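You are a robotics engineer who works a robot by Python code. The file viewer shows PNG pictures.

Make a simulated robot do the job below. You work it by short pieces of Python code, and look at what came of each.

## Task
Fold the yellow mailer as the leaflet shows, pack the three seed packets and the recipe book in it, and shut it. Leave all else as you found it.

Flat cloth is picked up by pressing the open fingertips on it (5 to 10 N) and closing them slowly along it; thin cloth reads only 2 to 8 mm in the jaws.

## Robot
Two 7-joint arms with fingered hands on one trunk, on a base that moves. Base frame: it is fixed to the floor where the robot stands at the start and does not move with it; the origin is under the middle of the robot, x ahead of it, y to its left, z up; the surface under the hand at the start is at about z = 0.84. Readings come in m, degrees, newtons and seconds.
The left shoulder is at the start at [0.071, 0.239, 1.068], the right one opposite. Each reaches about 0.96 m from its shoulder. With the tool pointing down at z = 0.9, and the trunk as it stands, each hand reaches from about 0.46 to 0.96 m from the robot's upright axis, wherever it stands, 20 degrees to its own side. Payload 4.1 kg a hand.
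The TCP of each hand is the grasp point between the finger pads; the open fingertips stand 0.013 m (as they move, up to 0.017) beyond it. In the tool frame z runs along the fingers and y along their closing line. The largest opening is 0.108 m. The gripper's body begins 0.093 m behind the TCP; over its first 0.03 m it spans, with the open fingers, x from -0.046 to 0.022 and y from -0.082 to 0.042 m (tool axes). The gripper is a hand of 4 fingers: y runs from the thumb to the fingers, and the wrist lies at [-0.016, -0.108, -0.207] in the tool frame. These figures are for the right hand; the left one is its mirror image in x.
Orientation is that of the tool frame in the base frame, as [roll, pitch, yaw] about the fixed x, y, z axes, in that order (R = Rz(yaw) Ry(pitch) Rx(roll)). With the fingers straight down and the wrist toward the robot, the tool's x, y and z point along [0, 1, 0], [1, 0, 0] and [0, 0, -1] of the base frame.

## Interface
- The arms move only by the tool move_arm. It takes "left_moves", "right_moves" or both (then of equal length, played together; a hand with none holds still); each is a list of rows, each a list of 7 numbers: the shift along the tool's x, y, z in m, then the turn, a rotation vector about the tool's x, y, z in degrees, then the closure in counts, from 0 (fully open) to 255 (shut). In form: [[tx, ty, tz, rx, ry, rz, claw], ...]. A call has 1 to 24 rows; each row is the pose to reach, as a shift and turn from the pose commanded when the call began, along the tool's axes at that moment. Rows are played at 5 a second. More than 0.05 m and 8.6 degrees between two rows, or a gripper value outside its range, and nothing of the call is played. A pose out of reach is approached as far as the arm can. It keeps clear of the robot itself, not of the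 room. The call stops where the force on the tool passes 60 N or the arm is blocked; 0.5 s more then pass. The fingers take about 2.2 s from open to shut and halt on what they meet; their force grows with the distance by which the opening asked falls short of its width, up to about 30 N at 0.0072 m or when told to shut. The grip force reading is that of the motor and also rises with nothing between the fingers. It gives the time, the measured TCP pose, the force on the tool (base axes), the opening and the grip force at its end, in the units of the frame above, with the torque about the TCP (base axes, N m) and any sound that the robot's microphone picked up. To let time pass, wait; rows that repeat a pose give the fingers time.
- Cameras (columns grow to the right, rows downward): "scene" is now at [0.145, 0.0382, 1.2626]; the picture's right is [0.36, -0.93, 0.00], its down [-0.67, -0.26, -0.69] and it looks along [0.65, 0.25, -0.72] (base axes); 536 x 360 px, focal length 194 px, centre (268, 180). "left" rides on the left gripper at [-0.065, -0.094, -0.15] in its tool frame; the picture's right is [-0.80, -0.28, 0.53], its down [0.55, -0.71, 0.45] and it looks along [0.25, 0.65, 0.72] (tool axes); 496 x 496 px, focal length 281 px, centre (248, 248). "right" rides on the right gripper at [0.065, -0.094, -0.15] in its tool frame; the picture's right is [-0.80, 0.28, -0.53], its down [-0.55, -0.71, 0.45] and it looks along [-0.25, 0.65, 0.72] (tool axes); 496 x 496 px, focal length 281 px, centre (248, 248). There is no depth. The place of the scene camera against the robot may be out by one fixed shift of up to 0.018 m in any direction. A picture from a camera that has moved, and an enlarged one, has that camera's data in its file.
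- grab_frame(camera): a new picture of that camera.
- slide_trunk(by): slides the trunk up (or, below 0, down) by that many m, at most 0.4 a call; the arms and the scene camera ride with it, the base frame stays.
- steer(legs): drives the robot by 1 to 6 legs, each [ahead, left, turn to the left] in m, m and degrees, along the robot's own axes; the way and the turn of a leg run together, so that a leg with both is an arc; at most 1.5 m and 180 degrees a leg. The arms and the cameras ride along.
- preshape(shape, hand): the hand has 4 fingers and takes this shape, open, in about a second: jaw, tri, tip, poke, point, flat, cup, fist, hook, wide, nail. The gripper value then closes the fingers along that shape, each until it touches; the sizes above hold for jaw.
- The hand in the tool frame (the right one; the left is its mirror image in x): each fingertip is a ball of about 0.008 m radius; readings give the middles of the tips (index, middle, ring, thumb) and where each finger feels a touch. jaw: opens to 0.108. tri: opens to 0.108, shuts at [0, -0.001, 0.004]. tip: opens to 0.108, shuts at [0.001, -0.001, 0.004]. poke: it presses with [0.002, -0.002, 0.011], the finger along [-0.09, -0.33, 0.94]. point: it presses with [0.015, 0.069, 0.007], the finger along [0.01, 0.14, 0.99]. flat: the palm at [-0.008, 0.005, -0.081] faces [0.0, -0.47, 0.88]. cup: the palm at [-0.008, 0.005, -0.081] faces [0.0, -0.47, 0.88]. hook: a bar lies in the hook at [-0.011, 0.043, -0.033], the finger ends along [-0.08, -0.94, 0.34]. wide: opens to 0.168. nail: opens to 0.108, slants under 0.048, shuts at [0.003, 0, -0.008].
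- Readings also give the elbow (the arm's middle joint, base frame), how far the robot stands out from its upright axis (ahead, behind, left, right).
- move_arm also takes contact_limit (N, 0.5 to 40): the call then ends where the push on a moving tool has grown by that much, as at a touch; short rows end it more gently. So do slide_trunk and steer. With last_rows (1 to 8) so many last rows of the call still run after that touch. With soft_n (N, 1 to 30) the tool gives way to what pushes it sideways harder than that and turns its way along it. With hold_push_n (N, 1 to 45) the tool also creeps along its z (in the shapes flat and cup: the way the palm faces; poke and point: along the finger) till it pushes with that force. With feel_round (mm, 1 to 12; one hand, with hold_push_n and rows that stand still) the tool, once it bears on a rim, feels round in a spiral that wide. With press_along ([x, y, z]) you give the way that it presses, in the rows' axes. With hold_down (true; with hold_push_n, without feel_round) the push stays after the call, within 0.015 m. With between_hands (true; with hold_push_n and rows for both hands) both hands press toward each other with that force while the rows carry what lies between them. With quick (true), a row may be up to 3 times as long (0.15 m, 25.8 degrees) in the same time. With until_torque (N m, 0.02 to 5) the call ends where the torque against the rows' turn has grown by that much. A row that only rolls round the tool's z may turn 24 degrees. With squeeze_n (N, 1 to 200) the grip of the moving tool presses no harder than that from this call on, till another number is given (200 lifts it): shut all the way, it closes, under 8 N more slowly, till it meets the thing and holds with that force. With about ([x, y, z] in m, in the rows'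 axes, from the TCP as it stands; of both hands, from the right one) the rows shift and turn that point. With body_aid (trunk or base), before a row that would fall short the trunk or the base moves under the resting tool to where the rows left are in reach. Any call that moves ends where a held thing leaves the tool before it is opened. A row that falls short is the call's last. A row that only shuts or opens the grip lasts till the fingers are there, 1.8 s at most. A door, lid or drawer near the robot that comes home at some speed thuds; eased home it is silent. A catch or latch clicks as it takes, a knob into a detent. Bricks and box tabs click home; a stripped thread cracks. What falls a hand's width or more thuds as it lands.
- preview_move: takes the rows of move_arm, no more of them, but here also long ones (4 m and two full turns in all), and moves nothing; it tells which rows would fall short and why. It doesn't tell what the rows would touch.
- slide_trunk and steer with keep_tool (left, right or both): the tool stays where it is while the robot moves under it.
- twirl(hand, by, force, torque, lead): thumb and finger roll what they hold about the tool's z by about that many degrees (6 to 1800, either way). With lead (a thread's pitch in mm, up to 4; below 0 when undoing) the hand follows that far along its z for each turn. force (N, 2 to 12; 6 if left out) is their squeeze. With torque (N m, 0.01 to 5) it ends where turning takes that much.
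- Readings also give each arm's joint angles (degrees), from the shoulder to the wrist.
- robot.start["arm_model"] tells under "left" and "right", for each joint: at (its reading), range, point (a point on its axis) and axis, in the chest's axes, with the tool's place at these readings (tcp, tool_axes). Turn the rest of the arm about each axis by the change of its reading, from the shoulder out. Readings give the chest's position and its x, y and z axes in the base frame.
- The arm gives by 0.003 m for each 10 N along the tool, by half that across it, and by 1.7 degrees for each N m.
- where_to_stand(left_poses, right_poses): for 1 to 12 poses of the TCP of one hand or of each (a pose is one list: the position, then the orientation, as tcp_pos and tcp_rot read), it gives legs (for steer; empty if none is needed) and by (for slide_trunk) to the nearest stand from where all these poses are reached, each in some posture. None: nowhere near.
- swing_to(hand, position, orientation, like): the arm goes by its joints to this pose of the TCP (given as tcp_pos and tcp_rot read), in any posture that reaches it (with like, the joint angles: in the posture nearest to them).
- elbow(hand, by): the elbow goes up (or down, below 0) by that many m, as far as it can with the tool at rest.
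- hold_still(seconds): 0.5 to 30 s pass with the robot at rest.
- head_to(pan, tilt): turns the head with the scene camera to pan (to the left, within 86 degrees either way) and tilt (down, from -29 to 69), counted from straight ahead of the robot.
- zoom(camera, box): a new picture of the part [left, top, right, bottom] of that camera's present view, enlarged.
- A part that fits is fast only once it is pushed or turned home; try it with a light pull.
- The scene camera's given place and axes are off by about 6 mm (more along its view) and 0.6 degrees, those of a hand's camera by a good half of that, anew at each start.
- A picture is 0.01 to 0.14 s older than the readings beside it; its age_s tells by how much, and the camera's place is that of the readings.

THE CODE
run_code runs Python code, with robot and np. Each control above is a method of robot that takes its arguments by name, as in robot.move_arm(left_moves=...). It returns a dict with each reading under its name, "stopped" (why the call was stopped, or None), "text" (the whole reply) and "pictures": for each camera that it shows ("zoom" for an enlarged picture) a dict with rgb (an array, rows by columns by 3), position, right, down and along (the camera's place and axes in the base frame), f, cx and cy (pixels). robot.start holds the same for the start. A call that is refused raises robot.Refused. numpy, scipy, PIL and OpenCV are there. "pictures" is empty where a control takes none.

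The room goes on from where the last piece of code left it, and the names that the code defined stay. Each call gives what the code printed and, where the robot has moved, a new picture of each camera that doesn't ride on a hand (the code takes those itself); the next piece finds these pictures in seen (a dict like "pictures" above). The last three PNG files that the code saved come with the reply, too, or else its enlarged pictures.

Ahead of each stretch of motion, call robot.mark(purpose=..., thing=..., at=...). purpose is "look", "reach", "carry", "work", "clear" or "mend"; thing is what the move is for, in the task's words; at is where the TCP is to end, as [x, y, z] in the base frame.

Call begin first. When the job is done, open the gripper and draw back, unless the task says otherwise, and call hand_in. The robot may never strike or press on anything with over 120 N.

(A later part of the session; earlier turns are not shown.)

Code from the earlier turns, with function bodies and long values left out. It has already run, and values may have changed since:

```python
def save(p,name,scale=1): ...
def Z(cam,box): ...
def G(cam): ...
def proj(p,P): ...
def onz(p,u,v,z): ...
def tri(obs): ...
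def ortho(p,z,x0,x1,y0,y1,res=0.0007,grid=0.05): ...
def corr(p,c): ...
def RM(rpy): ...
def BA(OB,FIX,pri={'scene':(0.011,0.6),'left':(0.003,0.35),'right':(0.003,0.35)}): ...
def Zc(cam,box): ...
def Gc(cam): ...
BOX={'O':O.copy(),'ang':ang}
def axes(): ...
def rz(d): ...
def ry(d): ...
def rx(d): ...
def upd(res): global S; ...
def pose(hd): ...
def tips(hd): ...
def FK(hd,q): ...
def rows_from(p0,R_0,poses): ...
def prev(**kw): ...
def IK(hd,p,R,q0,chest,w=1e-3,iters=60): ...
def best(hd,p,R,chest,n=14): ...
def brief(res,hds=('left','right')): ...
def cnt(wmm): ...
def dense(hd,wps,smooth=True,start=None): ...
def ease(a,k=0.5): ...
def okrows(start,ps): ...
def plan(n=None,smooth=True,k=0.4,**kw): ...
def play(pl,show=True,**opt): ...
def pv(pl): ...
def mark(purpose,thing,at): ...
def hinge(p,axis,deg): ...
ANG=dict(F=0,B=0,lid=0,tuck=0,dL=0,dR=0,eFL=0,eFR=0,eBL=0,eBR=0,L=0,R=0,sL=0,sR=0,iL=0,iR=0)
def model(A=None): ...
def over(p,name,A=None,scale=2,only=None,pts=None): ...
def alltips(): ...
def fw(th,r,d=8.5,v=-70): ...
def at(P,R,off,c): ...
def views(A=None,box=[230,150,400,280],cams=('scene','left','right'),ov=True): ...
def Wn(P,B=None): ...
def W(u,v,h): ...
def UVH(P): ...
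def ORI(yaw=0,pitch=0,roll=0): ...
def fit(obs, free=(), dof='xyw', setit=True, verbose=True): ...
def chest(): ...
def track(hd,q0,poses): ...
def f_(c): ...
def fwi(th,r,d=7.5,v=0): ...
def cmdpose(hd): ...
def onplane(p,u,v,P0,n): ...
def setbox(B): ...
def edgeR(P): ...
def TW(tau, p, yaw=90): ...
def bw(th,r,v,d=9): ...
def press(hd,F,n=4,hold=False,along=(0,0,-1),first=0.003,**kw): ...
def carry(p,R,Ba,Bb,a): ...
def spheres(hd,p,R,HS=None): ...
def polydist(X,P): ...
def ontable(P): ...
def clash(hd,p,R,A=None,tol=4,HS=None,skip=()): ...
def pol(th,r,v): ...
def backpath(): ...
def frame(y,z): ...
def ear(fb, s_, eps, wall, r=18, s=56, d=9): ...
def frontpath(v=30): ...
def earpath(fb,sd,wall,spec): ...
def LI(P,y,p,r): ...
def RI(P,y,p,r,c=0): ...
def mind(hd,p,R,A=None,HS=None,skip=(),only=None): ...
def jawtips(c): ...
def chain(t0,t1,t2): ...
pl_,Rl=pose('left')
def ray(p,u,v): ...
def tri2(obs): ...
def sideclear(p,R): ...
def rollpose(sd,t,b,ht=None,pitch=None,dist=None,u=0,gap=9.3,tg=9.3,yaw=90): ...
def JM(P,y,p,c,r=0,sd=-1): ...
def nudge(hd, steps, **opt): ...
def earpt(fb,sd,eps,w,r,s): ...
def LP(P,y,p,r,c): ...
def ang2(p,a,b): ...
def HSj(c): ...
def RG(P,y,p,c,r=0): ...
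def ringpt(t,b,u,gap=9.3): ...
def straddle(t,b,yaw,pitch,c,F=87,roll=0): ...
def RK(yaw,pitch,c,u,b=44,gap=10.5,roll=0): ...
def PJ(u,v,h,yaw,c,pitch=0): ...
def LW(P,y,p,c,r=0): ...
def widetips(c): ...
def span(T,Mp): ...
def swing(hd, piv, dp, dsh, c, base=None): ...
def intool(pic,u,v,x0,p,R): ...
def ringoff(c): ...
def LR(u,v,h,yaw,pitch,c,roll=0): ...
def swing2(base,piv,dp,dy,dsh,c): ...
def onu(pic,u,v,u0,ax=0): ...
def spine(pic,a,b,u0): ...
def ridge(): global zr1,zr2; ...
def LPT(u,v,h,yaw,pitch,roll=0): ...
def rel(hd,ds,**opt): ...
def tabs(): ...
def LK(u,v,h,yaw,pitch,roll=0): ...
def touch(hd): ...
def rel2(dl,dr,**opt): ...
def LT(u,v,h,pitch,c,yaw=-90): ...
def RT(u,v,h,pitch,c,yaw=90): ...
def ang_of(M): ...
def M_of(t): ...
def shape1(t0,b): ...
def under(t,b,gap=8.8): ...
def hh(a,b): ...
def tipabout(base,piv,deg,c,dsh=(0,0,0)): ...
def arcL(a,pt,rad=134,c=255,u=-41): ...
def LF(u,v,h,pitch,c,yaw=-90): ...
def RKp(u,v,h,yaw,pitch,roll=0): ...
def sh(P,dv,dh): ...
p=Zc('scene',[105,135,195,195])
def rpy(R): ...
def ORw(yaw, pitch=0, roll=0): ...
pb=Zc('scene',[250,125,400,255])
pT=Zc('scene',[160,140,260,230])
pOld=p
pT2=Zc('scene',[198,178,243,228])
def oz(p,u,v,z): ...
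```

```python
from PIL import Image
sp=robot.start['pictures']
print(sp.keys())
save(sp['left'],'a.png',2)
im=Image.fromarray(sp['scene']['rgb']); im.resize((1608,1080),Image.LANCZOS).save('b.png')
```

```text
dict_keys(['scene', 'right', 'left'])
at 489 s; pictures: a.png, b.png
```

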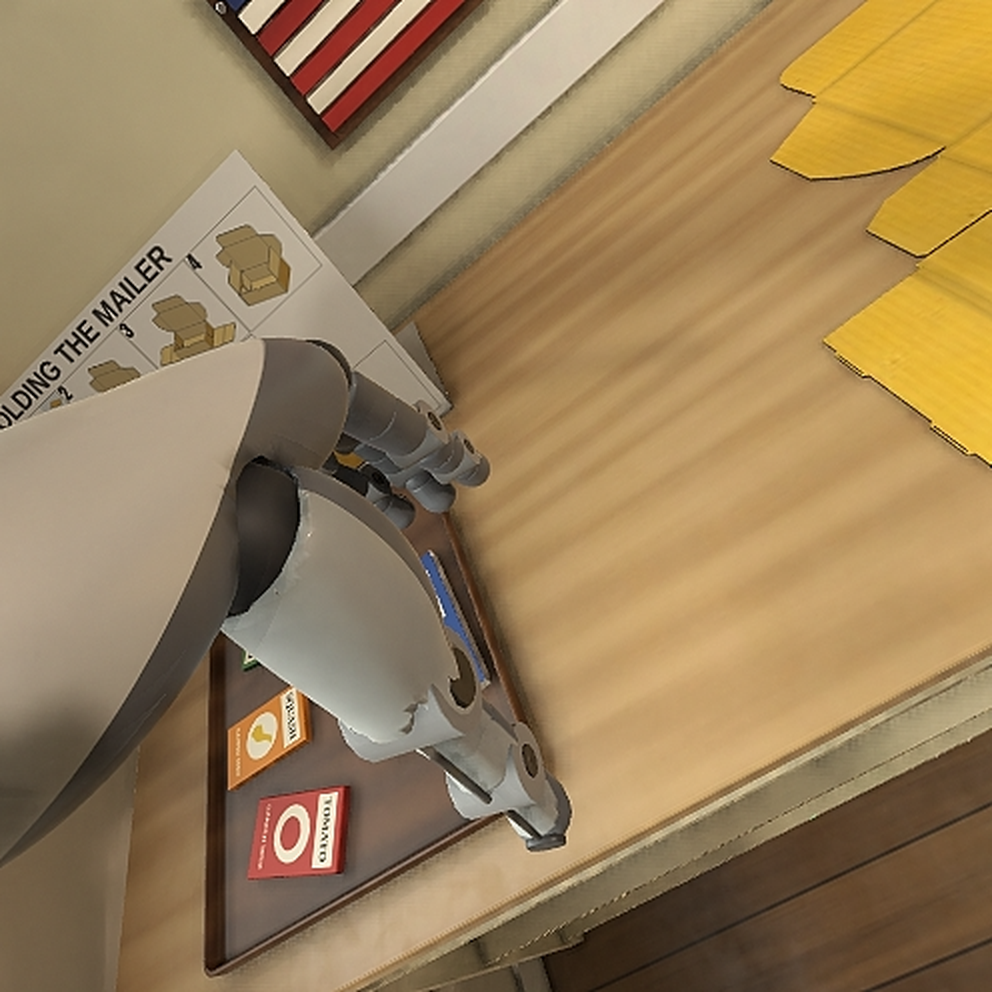

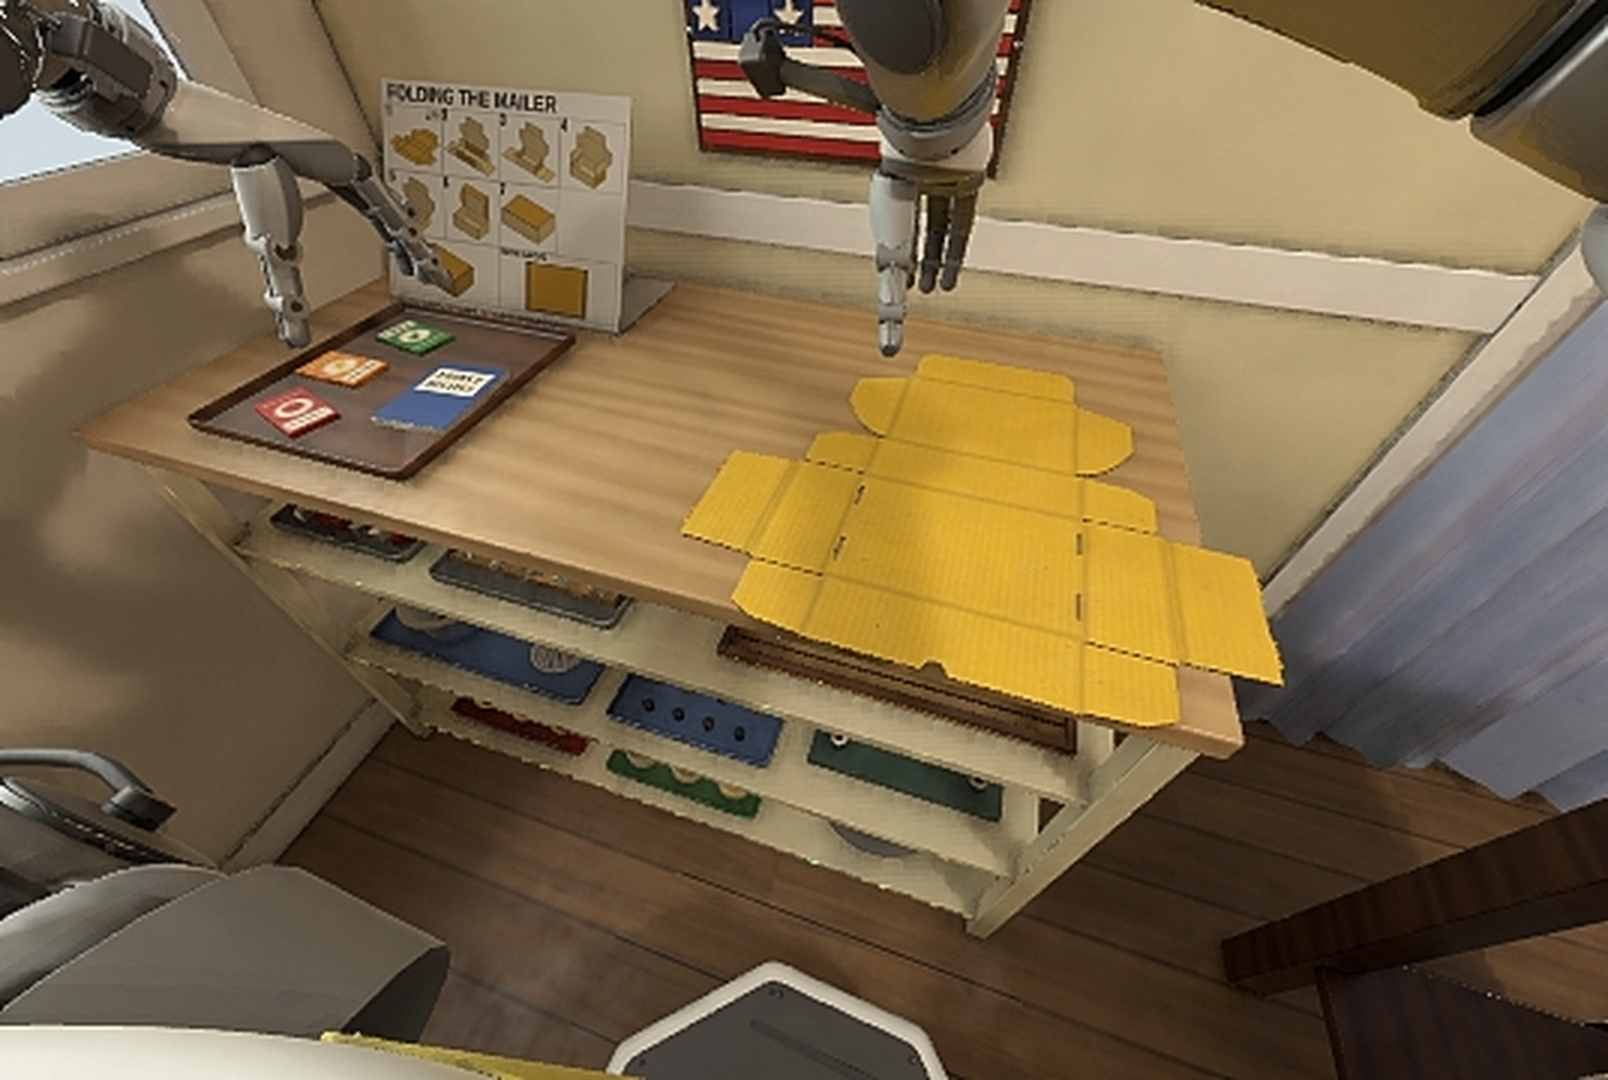

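```python
def Wp(x,y,z,yaw,c,pitch=0): return (np.array([x,y,z],float),ORw(yaw,pitch),c)
def ORw(yaw,pitch=0,roll=0): return ORI(yaw-np.degrees(BOX['ang']),pitch,roll)
print(rpy(ORw(-82)), rpy(ORw(0)))
pL,RL=pose('left')
mark('clear','left side wall of the mailer',pL+[0,0,0.07])
r=rel('left',[(0,0,0,180)])
print(r['stopped'])
ax=np.array([np.cos(np.radians(7.8)),np.sin(np.radians(7.8)),0]); ay=np.array([-ax[1],ax[0],0])
BC=np.array([0.593,0.674,0.853])
G=BC+0.008*ax
pL,RL=pose('left')
wp=[(pL+[0,0,0.035],RL,172),(pL+[0,0.012,0.075],RL,160),Wp(0.585,0.52,0.965,-87,70),Wp(G[0],G[1]-0.005,0.925,-82.2,5),Wp(G[0],G[1],0.895,-82.2,0)]
pl=plan(left=wp,n=16)
print([(np.round(UVH(p_)).tolist(),round(c_)) for p_,R_,c_ in pl['left']])
pv(pl)
```

```text
[180.0, 0.0, 8.0] [180.0, 0.0, 90.0]
t 490.1 stopped: None
left uvh [-40.2 113.8  35.4] rpy [-178.5, 0.0, -1.7] F [-0.1, -1.0, -0.6] T [-0.01, 0.01, 0.0] w 0.0299 g 0.1 q [41, 41, -50, 104, 78, -67, -36]
   tips [[-50.0, 90.1, 29.8], [-31.2, 89.3, 30.9], [-12.9, 89.8, 34.7], [-37.5, 136.5, 33.0]]
  > left_mean force: [0.05, 0.01, 0.54]
  > right_mean force: [0.0, -0.01, -0.1]
  > left joints allow a turn about the tool's z of: [160.0, -150.0]
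  > stops so far: 1
None
[([-40.0, 114.0, 52.0], 176), ([-40.0, 114.0, 71.0], 172), ([-40.0, 118.0, 96.0], 166), ([-40.0, 128.0, 111.0], 157), ([-40.0, 147.0, 116.0], 138), ([-38.0, 175.0, 120.0], 118), ([-36.0, 210.0, 122.0], 98), ([-33.0, 244.0, 123.0], 77), ([-31.0, 275.0, 123.0], 61), ([-28.0, 310.0, 119.0], 49), ([-25.0, 343.0, 113.0], 37), ([-22.0, 371.0, 104.0], 26), ([-20.0, 391.0, 95.0], 16), ([-20.0, 402.0, 86.0], 7), ([-20.0, 407.0, 72.0], 3), ([-20.0, 409.0, 53.0], 0)]
rows 16
every row is in reach
left fingertips at the last pose, as now bent (base frame): [[0.594, 0.651, 0.89], [0.612, 0.654, 0.891], [0.63, 0.656, 0.895], [0.598, 0.7, 0.892]]
at 490 s; pictures: scene
```

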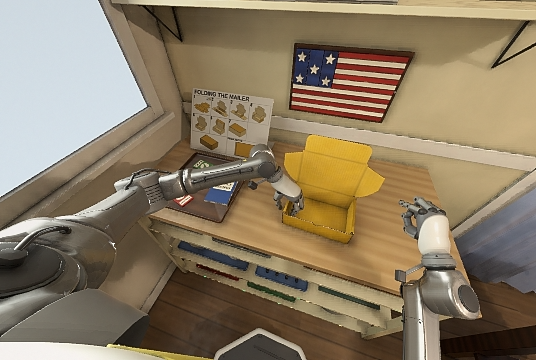

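```python
mark('reach','recipe book',wp[-1][0])
r=play(pl)
print(tips('left'))
pT3=Zc('scene',[190,165,255,225]); over(pT3,'a.png',ANG)
pl_=Gc('left'); over(pl_,'b.png',ANG)
pb=Zc('scene',[265,125,400,250]); save(pb,'c.png',2)
```

```text
t 493.9 stopped: None
left uvh [-21.3 410.2  53.4] rpy [-180.0, 0.0, 7.6] F [-0.5, 0.1, -0.5] T [0.01, 0.0, 0.01] w 0.1045 g 0.0 q [32, 61, -32, 87, 101, -73, -66]
   tips [[-21.8, 351.0, 49.1], [-3.4, 351.6, 49.4], [15.3, 354.1, 52.8], [-23.7, 470.6, 51.3]]
  > left joints allow a turn about the tool's z of: [130.0, -160.0]
  > stops so far: 1
[[0.5976 0.6173 0.8906]
 [0.616  0.6175 0.8909]
 [0.6347 0.6196 0.8943]
 [0.598  0.7369 0.8928]]
Traceback (most recent call last):
  File "code217", line 5, in <module>
    pl_=Gc('left'); over(pl_,'b.png',ANG)
  File "code8", line 4, in Gc
    def Gc(cam): return corr(G(cam),CAL[cam])
                             ~^^^^^
TypeError: 'numpy.ndarray' object is not callable
at 494 s; pictures: scene, a.png
```

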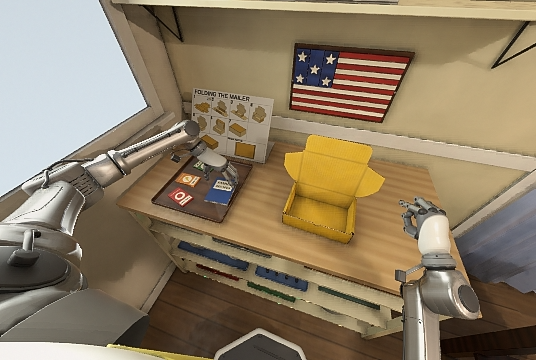

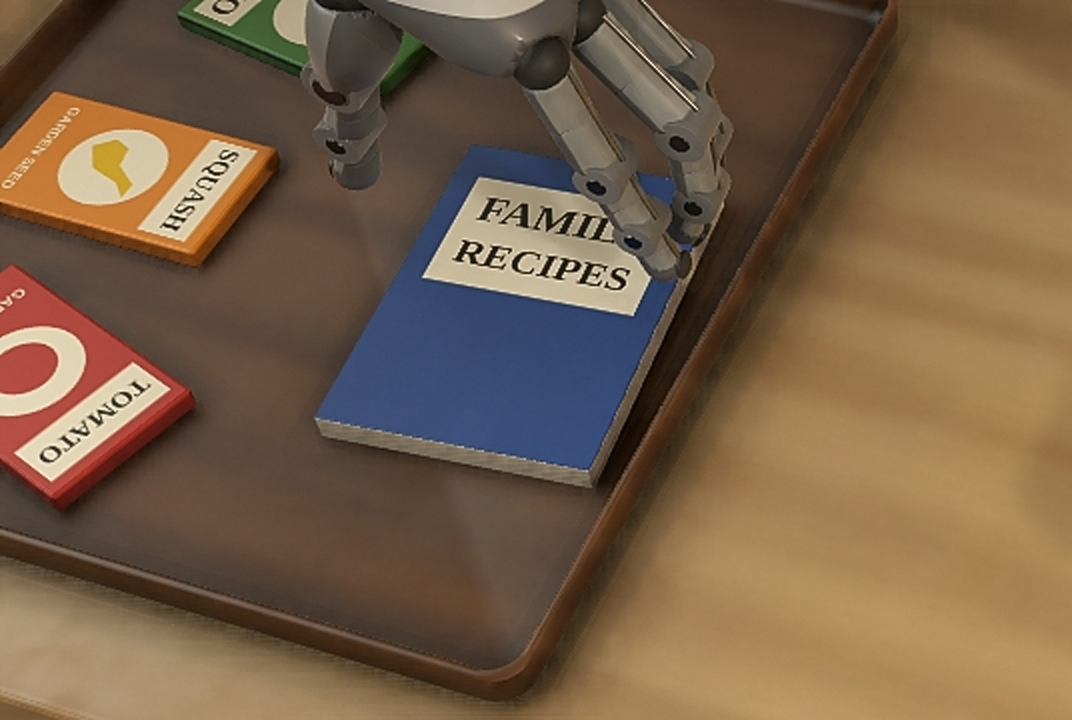

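```python
GB=G.copy()
def G(cam): return robot.grab_frame(camera=cam)['pictures'][cam]
r=robot.hold_still(seconds=0.5) if False else None
pl_=Gc('left'); over(pl_,'b.png',ANG)
pT3=Zc('scene',[190,165,255,225])
import cv2
def marks(p,name,pts,lines=(),sc=2):
    im=cv2.resize(np.ascontiguousarray(p['rgb']),None,fx=sc,fy=sc,interpolation=cv2.INTER_CUBIC)
    for P,rad in pts:
        u,v=proj(p,np.array(P)); dist=np.dot(np.array(P)-p['position'],p['along'])
        cv2.circle(im,(int(round(u*sc)),int(round(v*sc))),max(2,int(rad*p['f']/dist*sc)),(255,0,0),1,cv2.LINE_AA)
    for Ls in lines:
        uv=np.array([proj(p,np.array(P)) for P in Ls])*sc
        cv2.polylines(im,[np.round(uv).astype(np.int32)],True,(0,255,255),1,cv2.LINE_AA)
    Image.fromarray(im).save(name)
def rect(C,yaw,l,w):
    a_=np.array([np.cos(np.radians(yaw)),np.sin(np.radians(yaw)),0]); b_=np.array([-a_[1],a_[0],0])
    return [C+s1*l/2*a_+s2*w/2*b_ for s1,s2 in ((-1,-1),(1,-1),(1,1),(-1,1))]
tp=[(t_,0.008) for t_ in tips('left')]
marks(pT3,'a.png',tp,[rect(BC,7.8,0.135,0.099)])
marks(pl_,'b.png',tp,[rect(BC,7.8,0.135,0.099)])
pb=Zc('scene',[265,125,400,250]); save(pb,'c.png',2)
```

```text
at 494 s; pictures: a.png, b.png, c.png
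```

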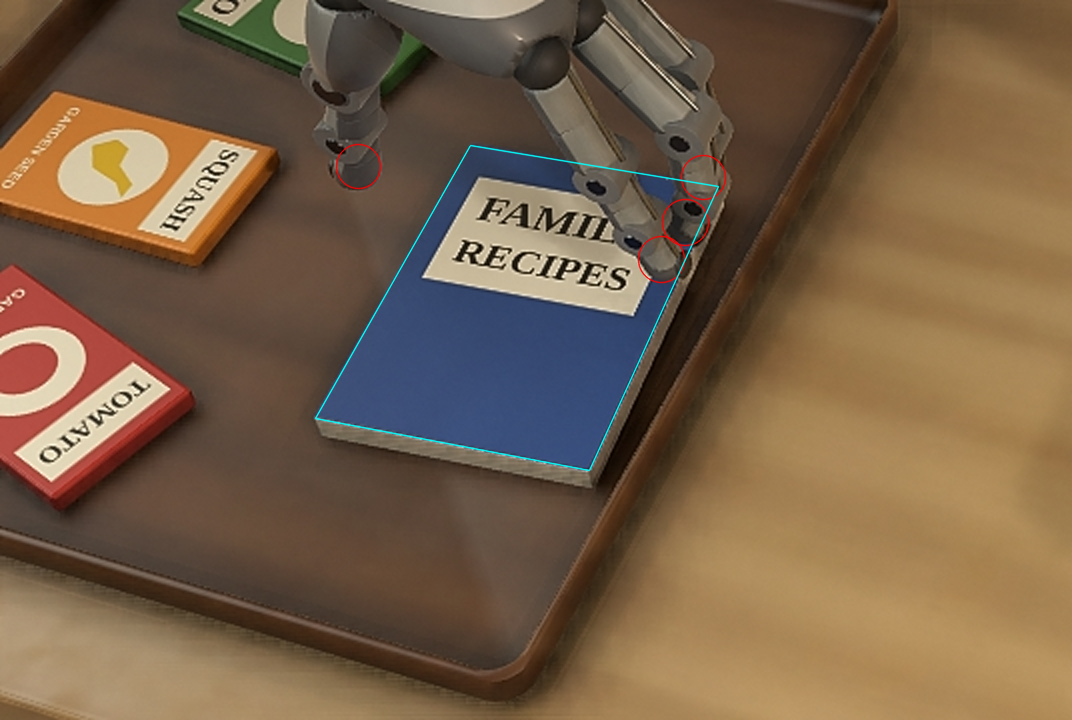

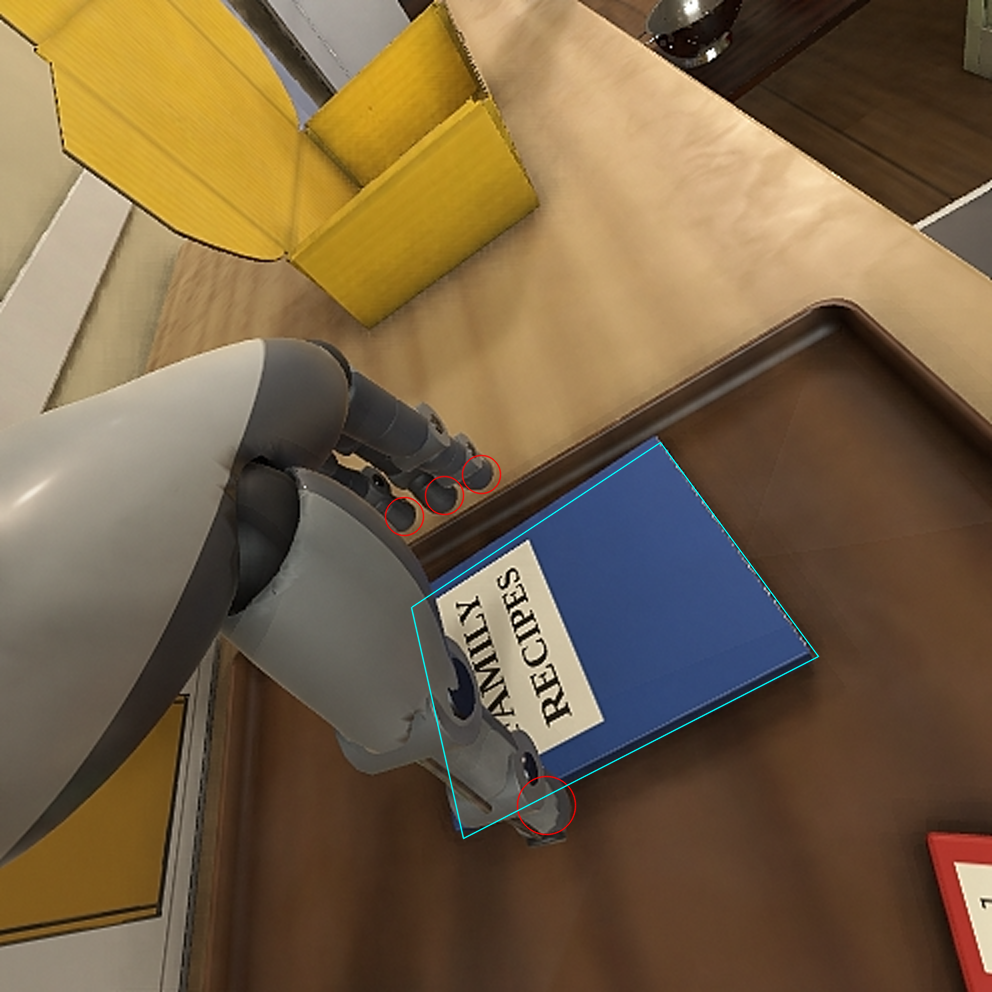

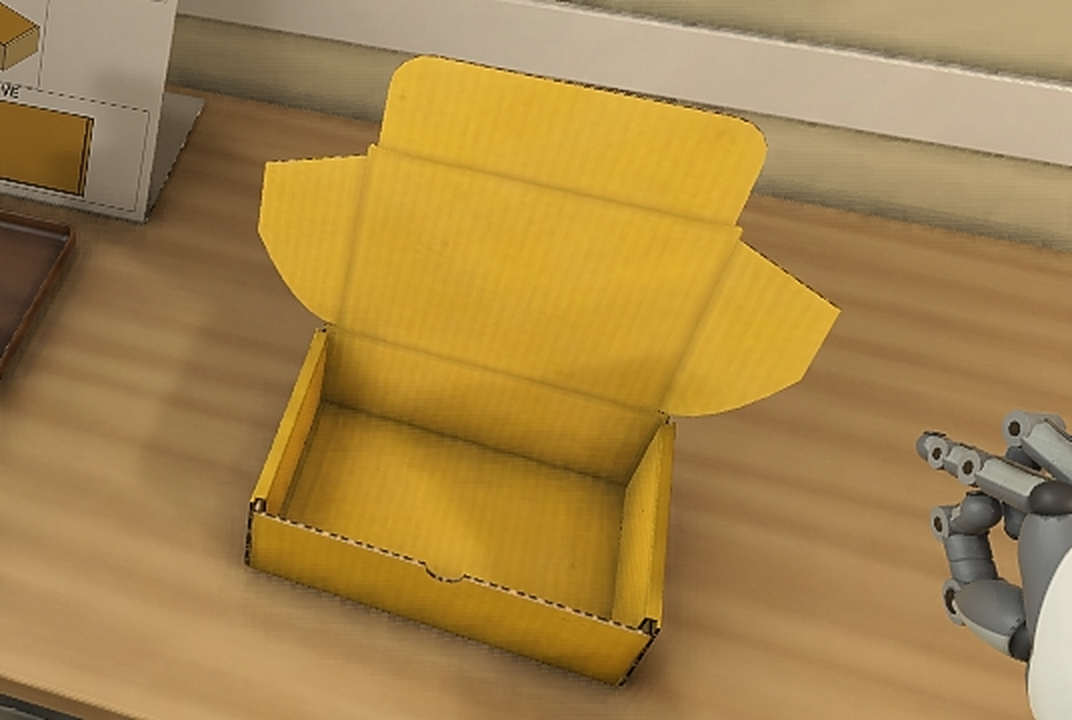

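```python
pz=Zc('left',[190,130,440,380]); save(pz,'a.png',2)
pz2=Zc('scene',[222,172,246,212]); save(pz2,'b.png',2)
print(tri2([(pT3,590,469),(pl_,657,437)]), tri2([(pT3,316,418),(pl_,811,652)]))
```

```text
[0.5325 0.6147 0.8549] [0.5199 0.7129 0.8537]
at 494 s; pictures: a.png, b.png
```

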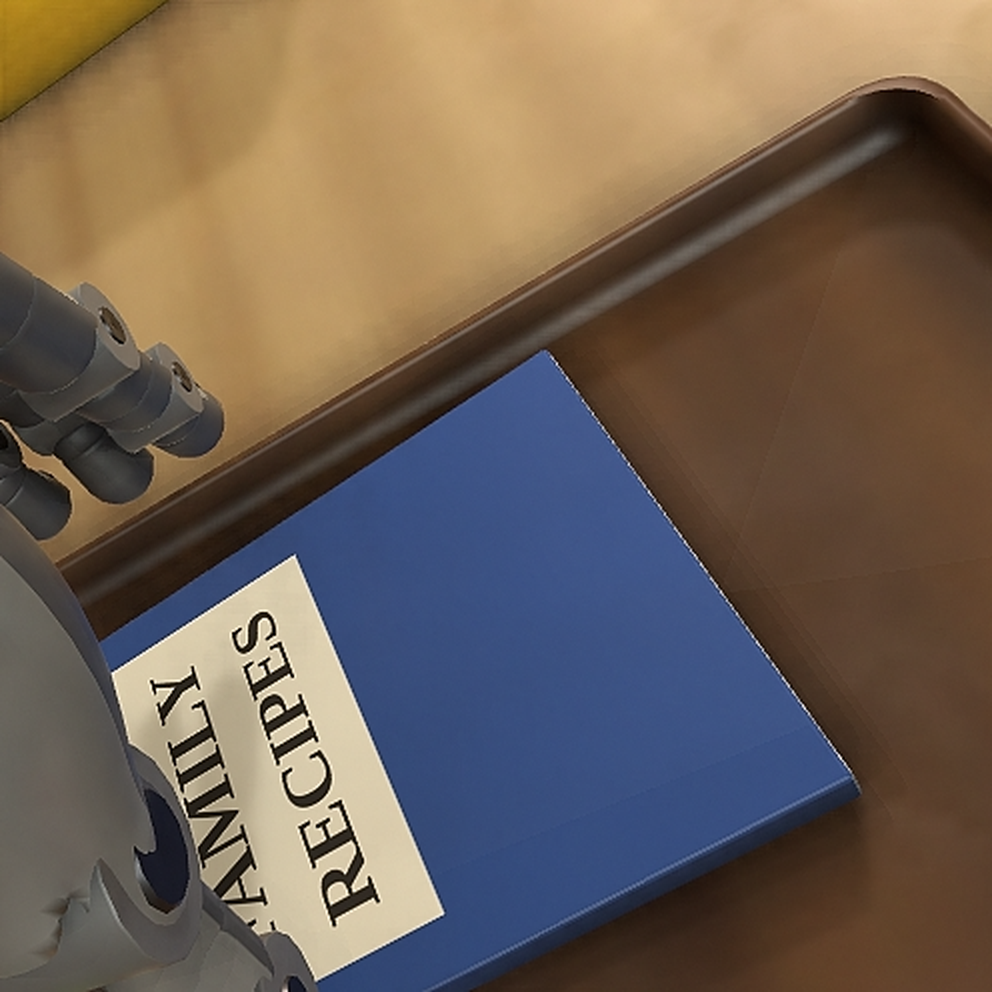

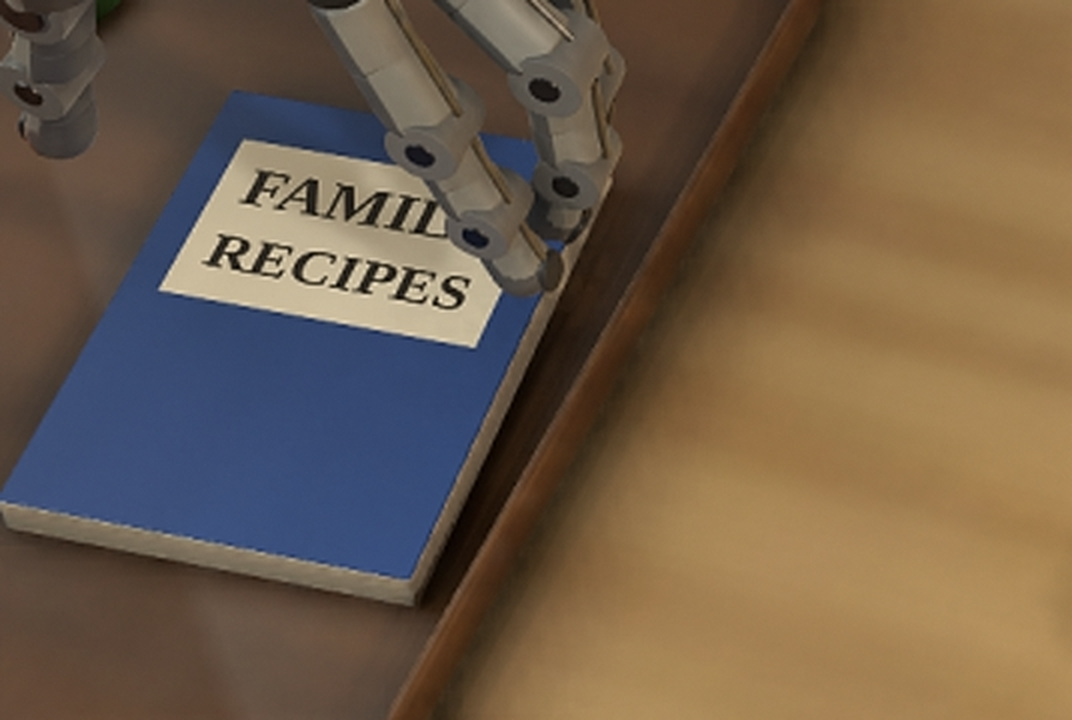

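```python
def rayd(p,u,v):
    d=p['along']+(u/2-p['cx'])/p['f']*p['right']+(v/2-p['cy'])/p['f']*p['down']; return d/np.linalg.norm(d)
def plane(p,a,b):
    n=np.cross(rayd(p,*a),rayd(p,*b)); n/=np.linalg.norm(n); return n,np.dot(n,p['position'])
def lineat(pl1,pl2,x):
    A=np.array([pl1[0][1:],pl2[0][1:]]); bb=np.array([pl1[1]-pl1[0][0]*x,pl2[1]-pl2[0][0]*x]); return np.linalg.solve(A,bb)
r1=plane(pz,(60,567),(850,95)); r2=plane(pz2,(390,712),(790,5))
b1=plane(pz,(105,640),(545,349)); b2=plane(pz2,(410,577),(560,272))
for x in (0.535,0.595,0.615,0.635): print(x,'rim',lineat(r1,r2,x),'book',lineat(b1,b2,x))
print('book left top edge', oz(pT3,316,418,0.8545),oz(pT3,470,146,0.8545), oz(pz,852,775,0.8545), oz(pz,430,985,0.8545))
print('book bottom', tri2([(pz,862,795),(pT3,322,437)]))
```

```text
0.535 rim [0.6008 0.8598] book [0.6146 0.8562]
0.595 rim [0.6035 0.8596] book [0.6216 0.8551]
0.615 rim [0.6044 0.8595] book [0.6239 0.8547]
0.635 rim [0.6053 0.8594] book [0.6263 0.8543]
book left top edge [0.5188 0.7128 0.8545] [0.6512 0.7309 0.8545] [0.5208 0.7122 0.8545] [0.5951 0.7212 0.8545]
book bottom [0.52   0.7131 0.8432]
at 494 s; pictures: none, as the robot has not moved
```

```python
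BC=np.array([0.592,0.6726,0.8545]); yb=7.6
ax=np.array([np.cos(np.radians(yb)),np.sin(np.radians(yb)),0]); ay=np.array([-ax[1],ax[0],0])
def BK(al,ac,z,c=0):
    P=BC+al/1000*ax+ac/1000*ay
    return Wp(P[0],P[1],z,yb-90,c)
wp=[BK(13,4,0.875),BK(14,3.8,0.864),BK(14,2.6,0.857),BK(14,2.4,0.853)]
pl=plan(left=wp,n=6)
print([np.round(p_,4).tolist() for p_,R_,c_ in pl['left']])
mark('reach','recipe book',wp[-1][0])
r=play(pl,contact_limit=3)
T_=tips('left'); print(np.round([[np.dot(t_-BC,ax)*1000,np.dot(t_-BC,ay)*1000,t_[2]*1000] for t_ in T_],1)); print(r.get('left_touch'))
pT3=Zc('scene',[200,172,250,218]); save(pT3,'a.png',2)
pz=Zc('left',[150,170,420,440]); save(pz,'b.png',2)
```

```text
[[0.601, 0.6772, 0.8897], [0.603, 0.678, 0.8826], [0.6045, 0.6783, 0.8742], [0.6053, 0.6782, 0.8657], [0.6055, 0.6772, 0.8584], [0.6056, 0.6768, 0.853]]
t 496.4 stopped: stopped in row 6 (left hand): the force on the tool changed by as much as was asked; the commanded pose now lies on the row's line, as far along as the tool got
left uvh [-14.6 412.4  15.2] rpy [179.9, -0.1, 7.6] F [0.4, -0.3, -0.2] T [0.0, -0.02, 0.05] w 0.1046 g 0.0 q [32, 58, -34, 81, 100, -72, -70]
   tips [[-13.5, 351.3, 11.2], [4.5, 352.5, 11.8], [22.1, 355.1, 15.2], [-17.1, 472.8, 13.0]]
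  > left_touch: [-, [0.0109, 0.0691, 0.0063], -, -]
  > left joints allow a turn about the tool's z of: [130.0, -280.0]
  > stops so far: 1
  > stopped in row 6 (left hand): the force on the tool changed by as much as was asked; the commanded pose now lies on the row's line, as far along as the tool got
[[  6.5 -56.6 852.7]
 [ 24.5 -58.1 853.3]
 [ 42.3 -58.2 856.7]
 [ 21.4  64.1 854.5]]
[None, [0.0109, 0.0691, 0.0063], None, None]
at 496 s; pictures: scene, a.png, b.png
```

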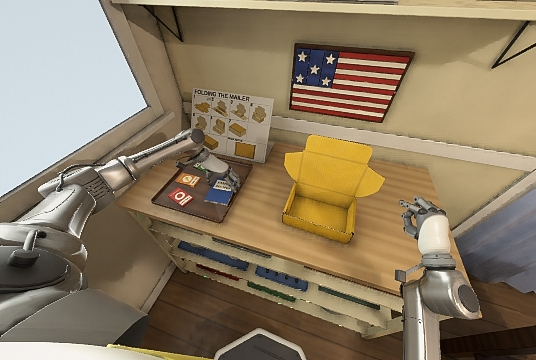

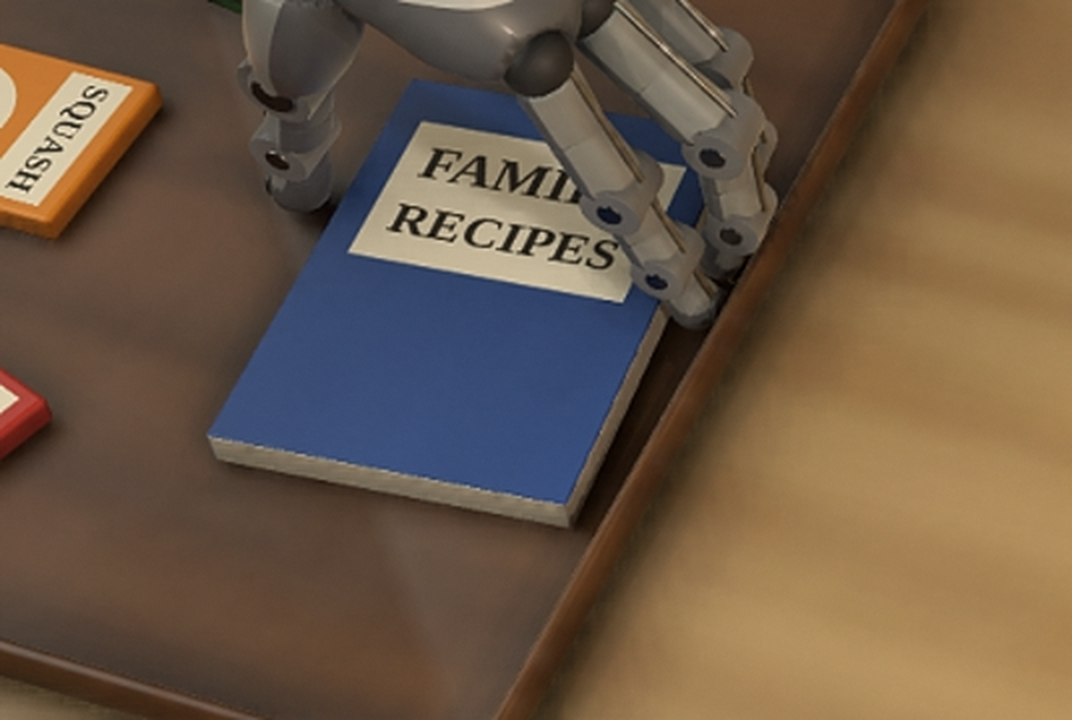

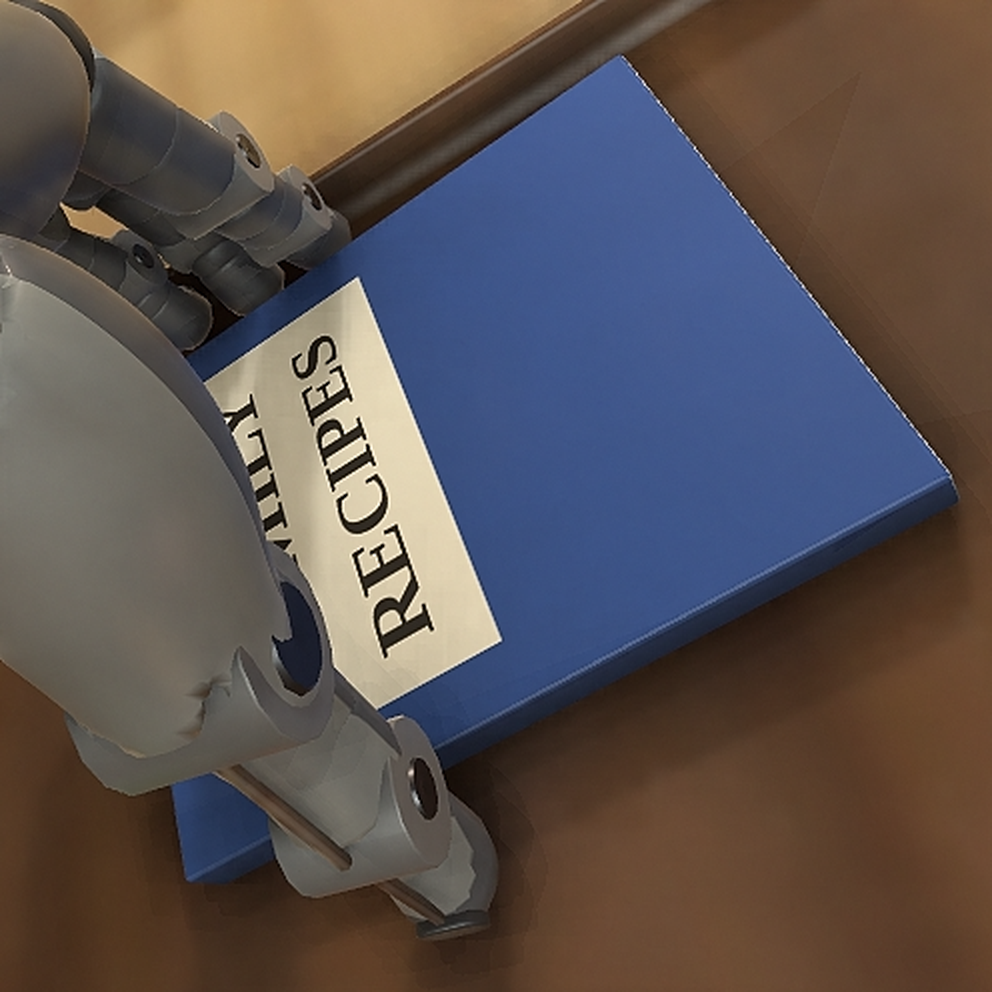

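```python
mark('reach','recipe book (grip)',pose('left')[0])
r=rel('left',[(0,0.5,-0.5,10),(0,0.8,-1.2,25),(0,0.8,-1.2,50),(0,0.8,-1.2,70)],squeeze_n=12)
T_=tips('left'); print(np.round([[np.dot(t_-BC,ax)*1000,np.dot(t_-BC,ay)*1000,t_[2]*1000] for t_ in T_],1)); print(r.get('left_touch'))
pT3=Zc('scene',[200,172,250,218]); save(pT3,'a.png',2)
```

```text
t 498.1 stopped: None
left uvh [-14.8 412.1  15.5] rpy [179.8, -0.1, 7.6] F [0.0, 0.2, 3.0] T [-0.14, -0.04, 0.0] w 0.102 g 11.6 q [32, 58, -34, 81, 100, -72, -71]
   tips [[-16.1, 353.4, 10.2], [3.2, 357.8, 11.5], [21.3, 359.8, 16.1], [-15.7, 468.0, 12.7]]
  > left_mean force: [-0.04, -0.65, 2.98]
  > left_touch: [[-0.0096, 0.0516, 0.0014], [0.0103, 0.0525, 0.0062], [0.0282, 0.051, 0.0015], [0.006, -0.0489, 0.0018]]
  > right_mean force: [0.19, 0.11, 0.16]
  > left joints allow a turn about the tool's z of: [130.0, -280.0]
  > stops so far: 1
[[  4.2 -54.1 851.7]
 [ 24.  -52.7 853. ]
 [ 42.2 -53.5 857.6]
 [ 22.   59.1 854.2]]
[[-0.0096, 0.0516, 0.0014], [0.0103, 0.0525, 0.0062], [0.0282, 0.051, 0.0015], [0.006, -0.0489, 0.0018]]
at 498 s; pictures: scene, a.png
```

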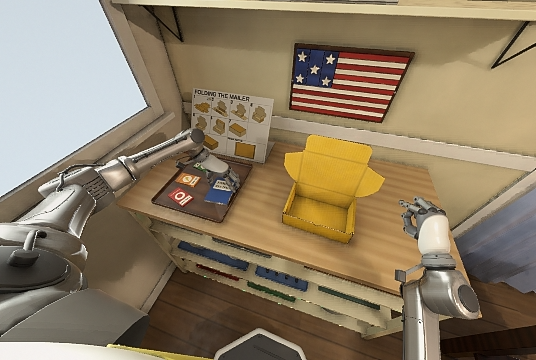

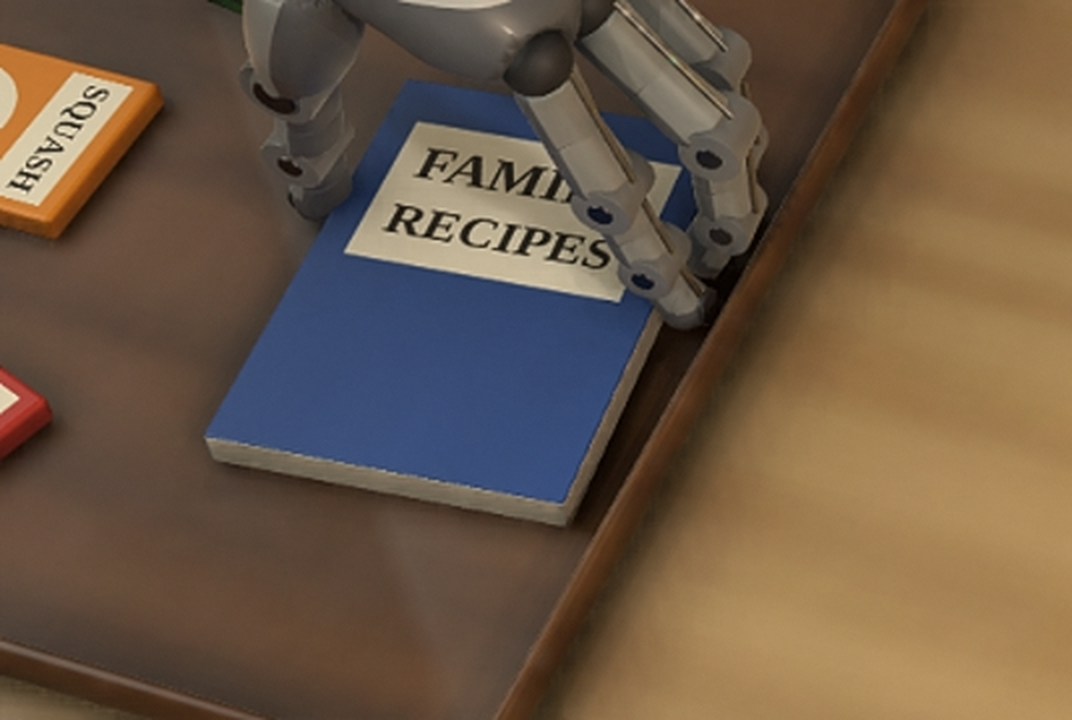

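```python
mark('carry','recipe book',pose('left')[0]+[0,0,0.03])
r=rel('left',[(0,0.5,3),(0,1,8),(0,1,16),(0,0,26),(0,-2,34)])
print(r['stopped'],r.get('left_touch'))
pT3=Zc('scene',[200,165,250,218]); save(pT3,'a.png',2)
pz=Gc('left'); save(pz,'b.png',2)
```

```text
t 499.6 stopped: None
left uvh [-15.2 410.1  48.9] rpy [179.9, -0.2, 7.6] F [-0.7, 0.7, -1.8] T [0.0, -0.03, 0.01] w 0.1016 g 12.0 q [33, 60, -32, 85, 100, -73, -67]
   tips [[-16.5, 351.4, 43.5], [2.7, 354.5, 46.1], [21.0, 357.8, 49.5], [-17.6, 463.6, 46.3]]
  > left_touch: [[-0.0086, 0.052, 0.0033], [0.01, 0.0521, 0.0043], [0.0279, 0.0516, 0.002], [0.0062, -0.0483, 0.0024]]
  > left joints allow a turn about the tool's z of: [130.0, -160.0]
  > stops so far: 1
None [[-0.0086, 0.052, 0.0033], [0.01, 0.0521, 0.0043], [0.0279, 0.0516, 0.002], [0.0062, -0.0483, 0.0024]]
at 500 s; pictures: scene, a.png, b.png
```

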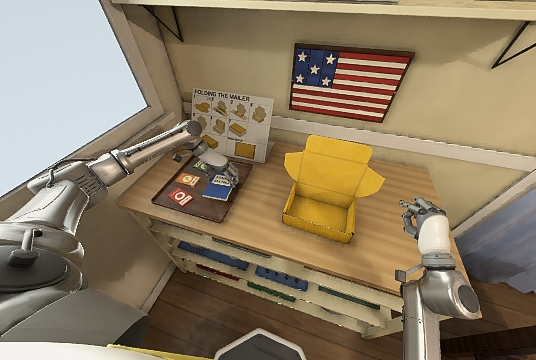

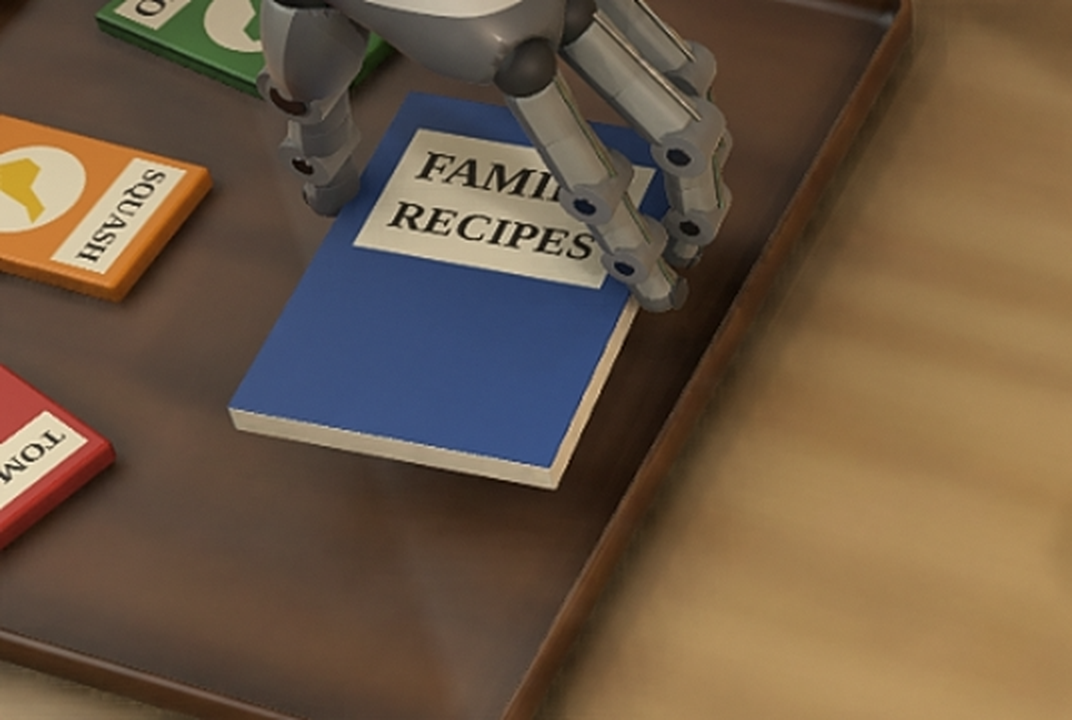

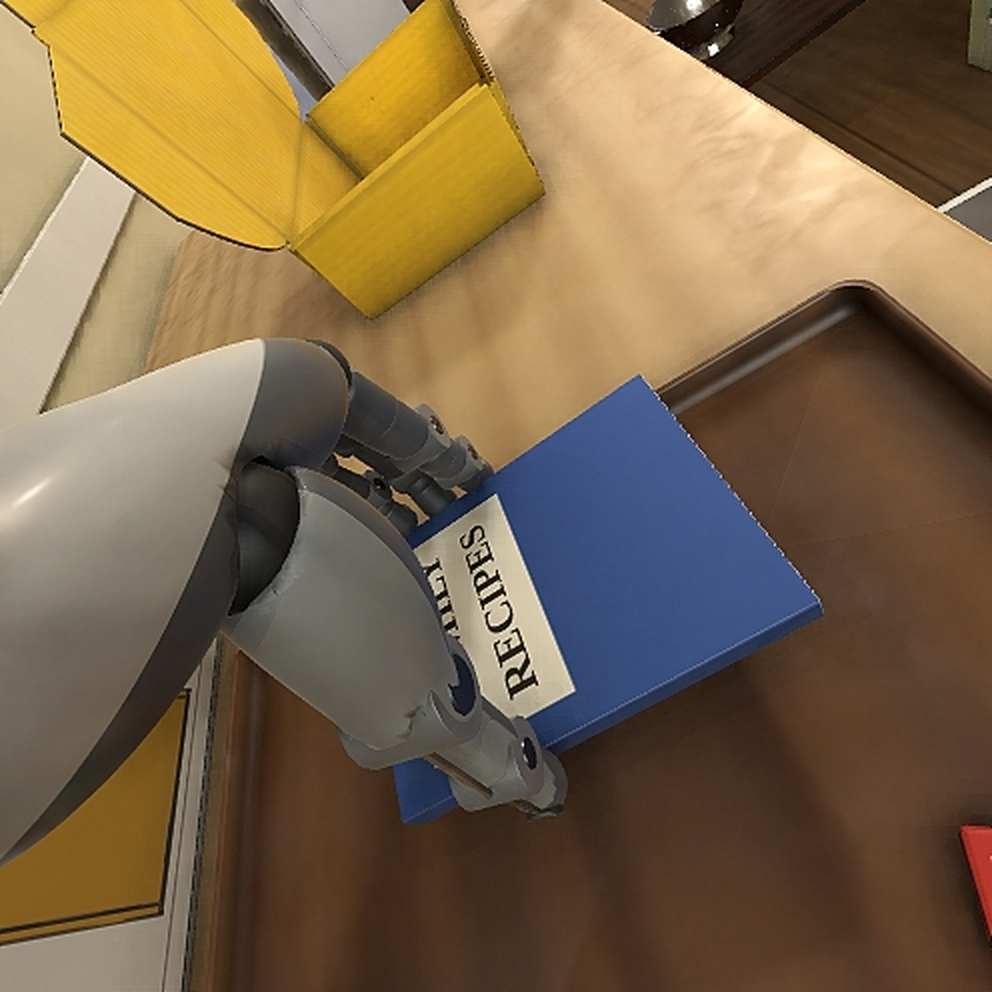

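```python
cFR=tri2([(pT3,550,467),(pz,640,375)]); cFL=tri2([(pT3,228,406),(pz,818,598)]); cBL=tri2([(pT3,410,92),(pz,403,820)])
pL,RL=pose('left')
for nm,c_ in (('FR',cFR),('FL',cFL),('BL',cBL)): print(nm,c_,np.round(RL.T@(c_-pL)*1000,1))
pb=Zc('scene',[265,125,400,250])
obs=[(pb,247,562,'base',3),(pb,622,686,'base',0),(pb,251,512,'F',5),(pb,653,633,'F',1),(pb,372,146,'lid',2),(pb,741,228,'lid',1),(pb,267,162,'dL',5),(pb,840,310,'dR',5),(pb,424,562,'F',4),(pb,467,578,'F',2)]
print(fit(obs,['F','B','dR'],dof='xyw',setit=True))
print(BOX['O'],np.degrees(BOX['ang']),ANG)
over(pb,'a.png',ANG)
```

```text
FR [0.5331 0.614  0.8856] [-79.9  52.1   4.6]
FL [0.5196 0.7116 0.8871] [-80.4 -46.4   2.9]
BL [0.6509 0.7294 0.8904] [ 52.2 -46.7   0.1]
O [0.6129 0.2638 0.8415] rpy [0.0, 0.0, 0.0] {'F': np.float64(85.2), 'B': np.float64(86.4), 'dR': np.float64(14.1)} res [3. 5. 3. 1. 6. 5. 5. 4. 5. 5.]
({'O': array([0.6129, 0.2638, 0.8415]), 'R': array([[ 1.    , -0.0006,  0.    ],
       [ 0.0006,  1.    ,  0.    ],
       [ 0.    ,  0.    ,  1.    ]])}, {'F': np.float64(85.1556870695463), 'B': np.float64(86.35429589476986), 'dR': np.float64(14.079956892971222)})
[0.6129 0.2638 0.8415] 0.0 {'F': np.float64(85.1556870695463), 'B': np.float64(86.35429589476986), 'lid': 0, 'tuck': 0, 'dL': 0, 'dR': np.float64(14.079956892971222), 'eFL': 90, 'eFR': 90, 'eBL': 90, 'eBR': 90, 'L': 90, 'R': 90, 'sL': 78, 'sR': 78, 'iL': 102, 'iR': 102}
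at 500 s; pictures: a.png
```

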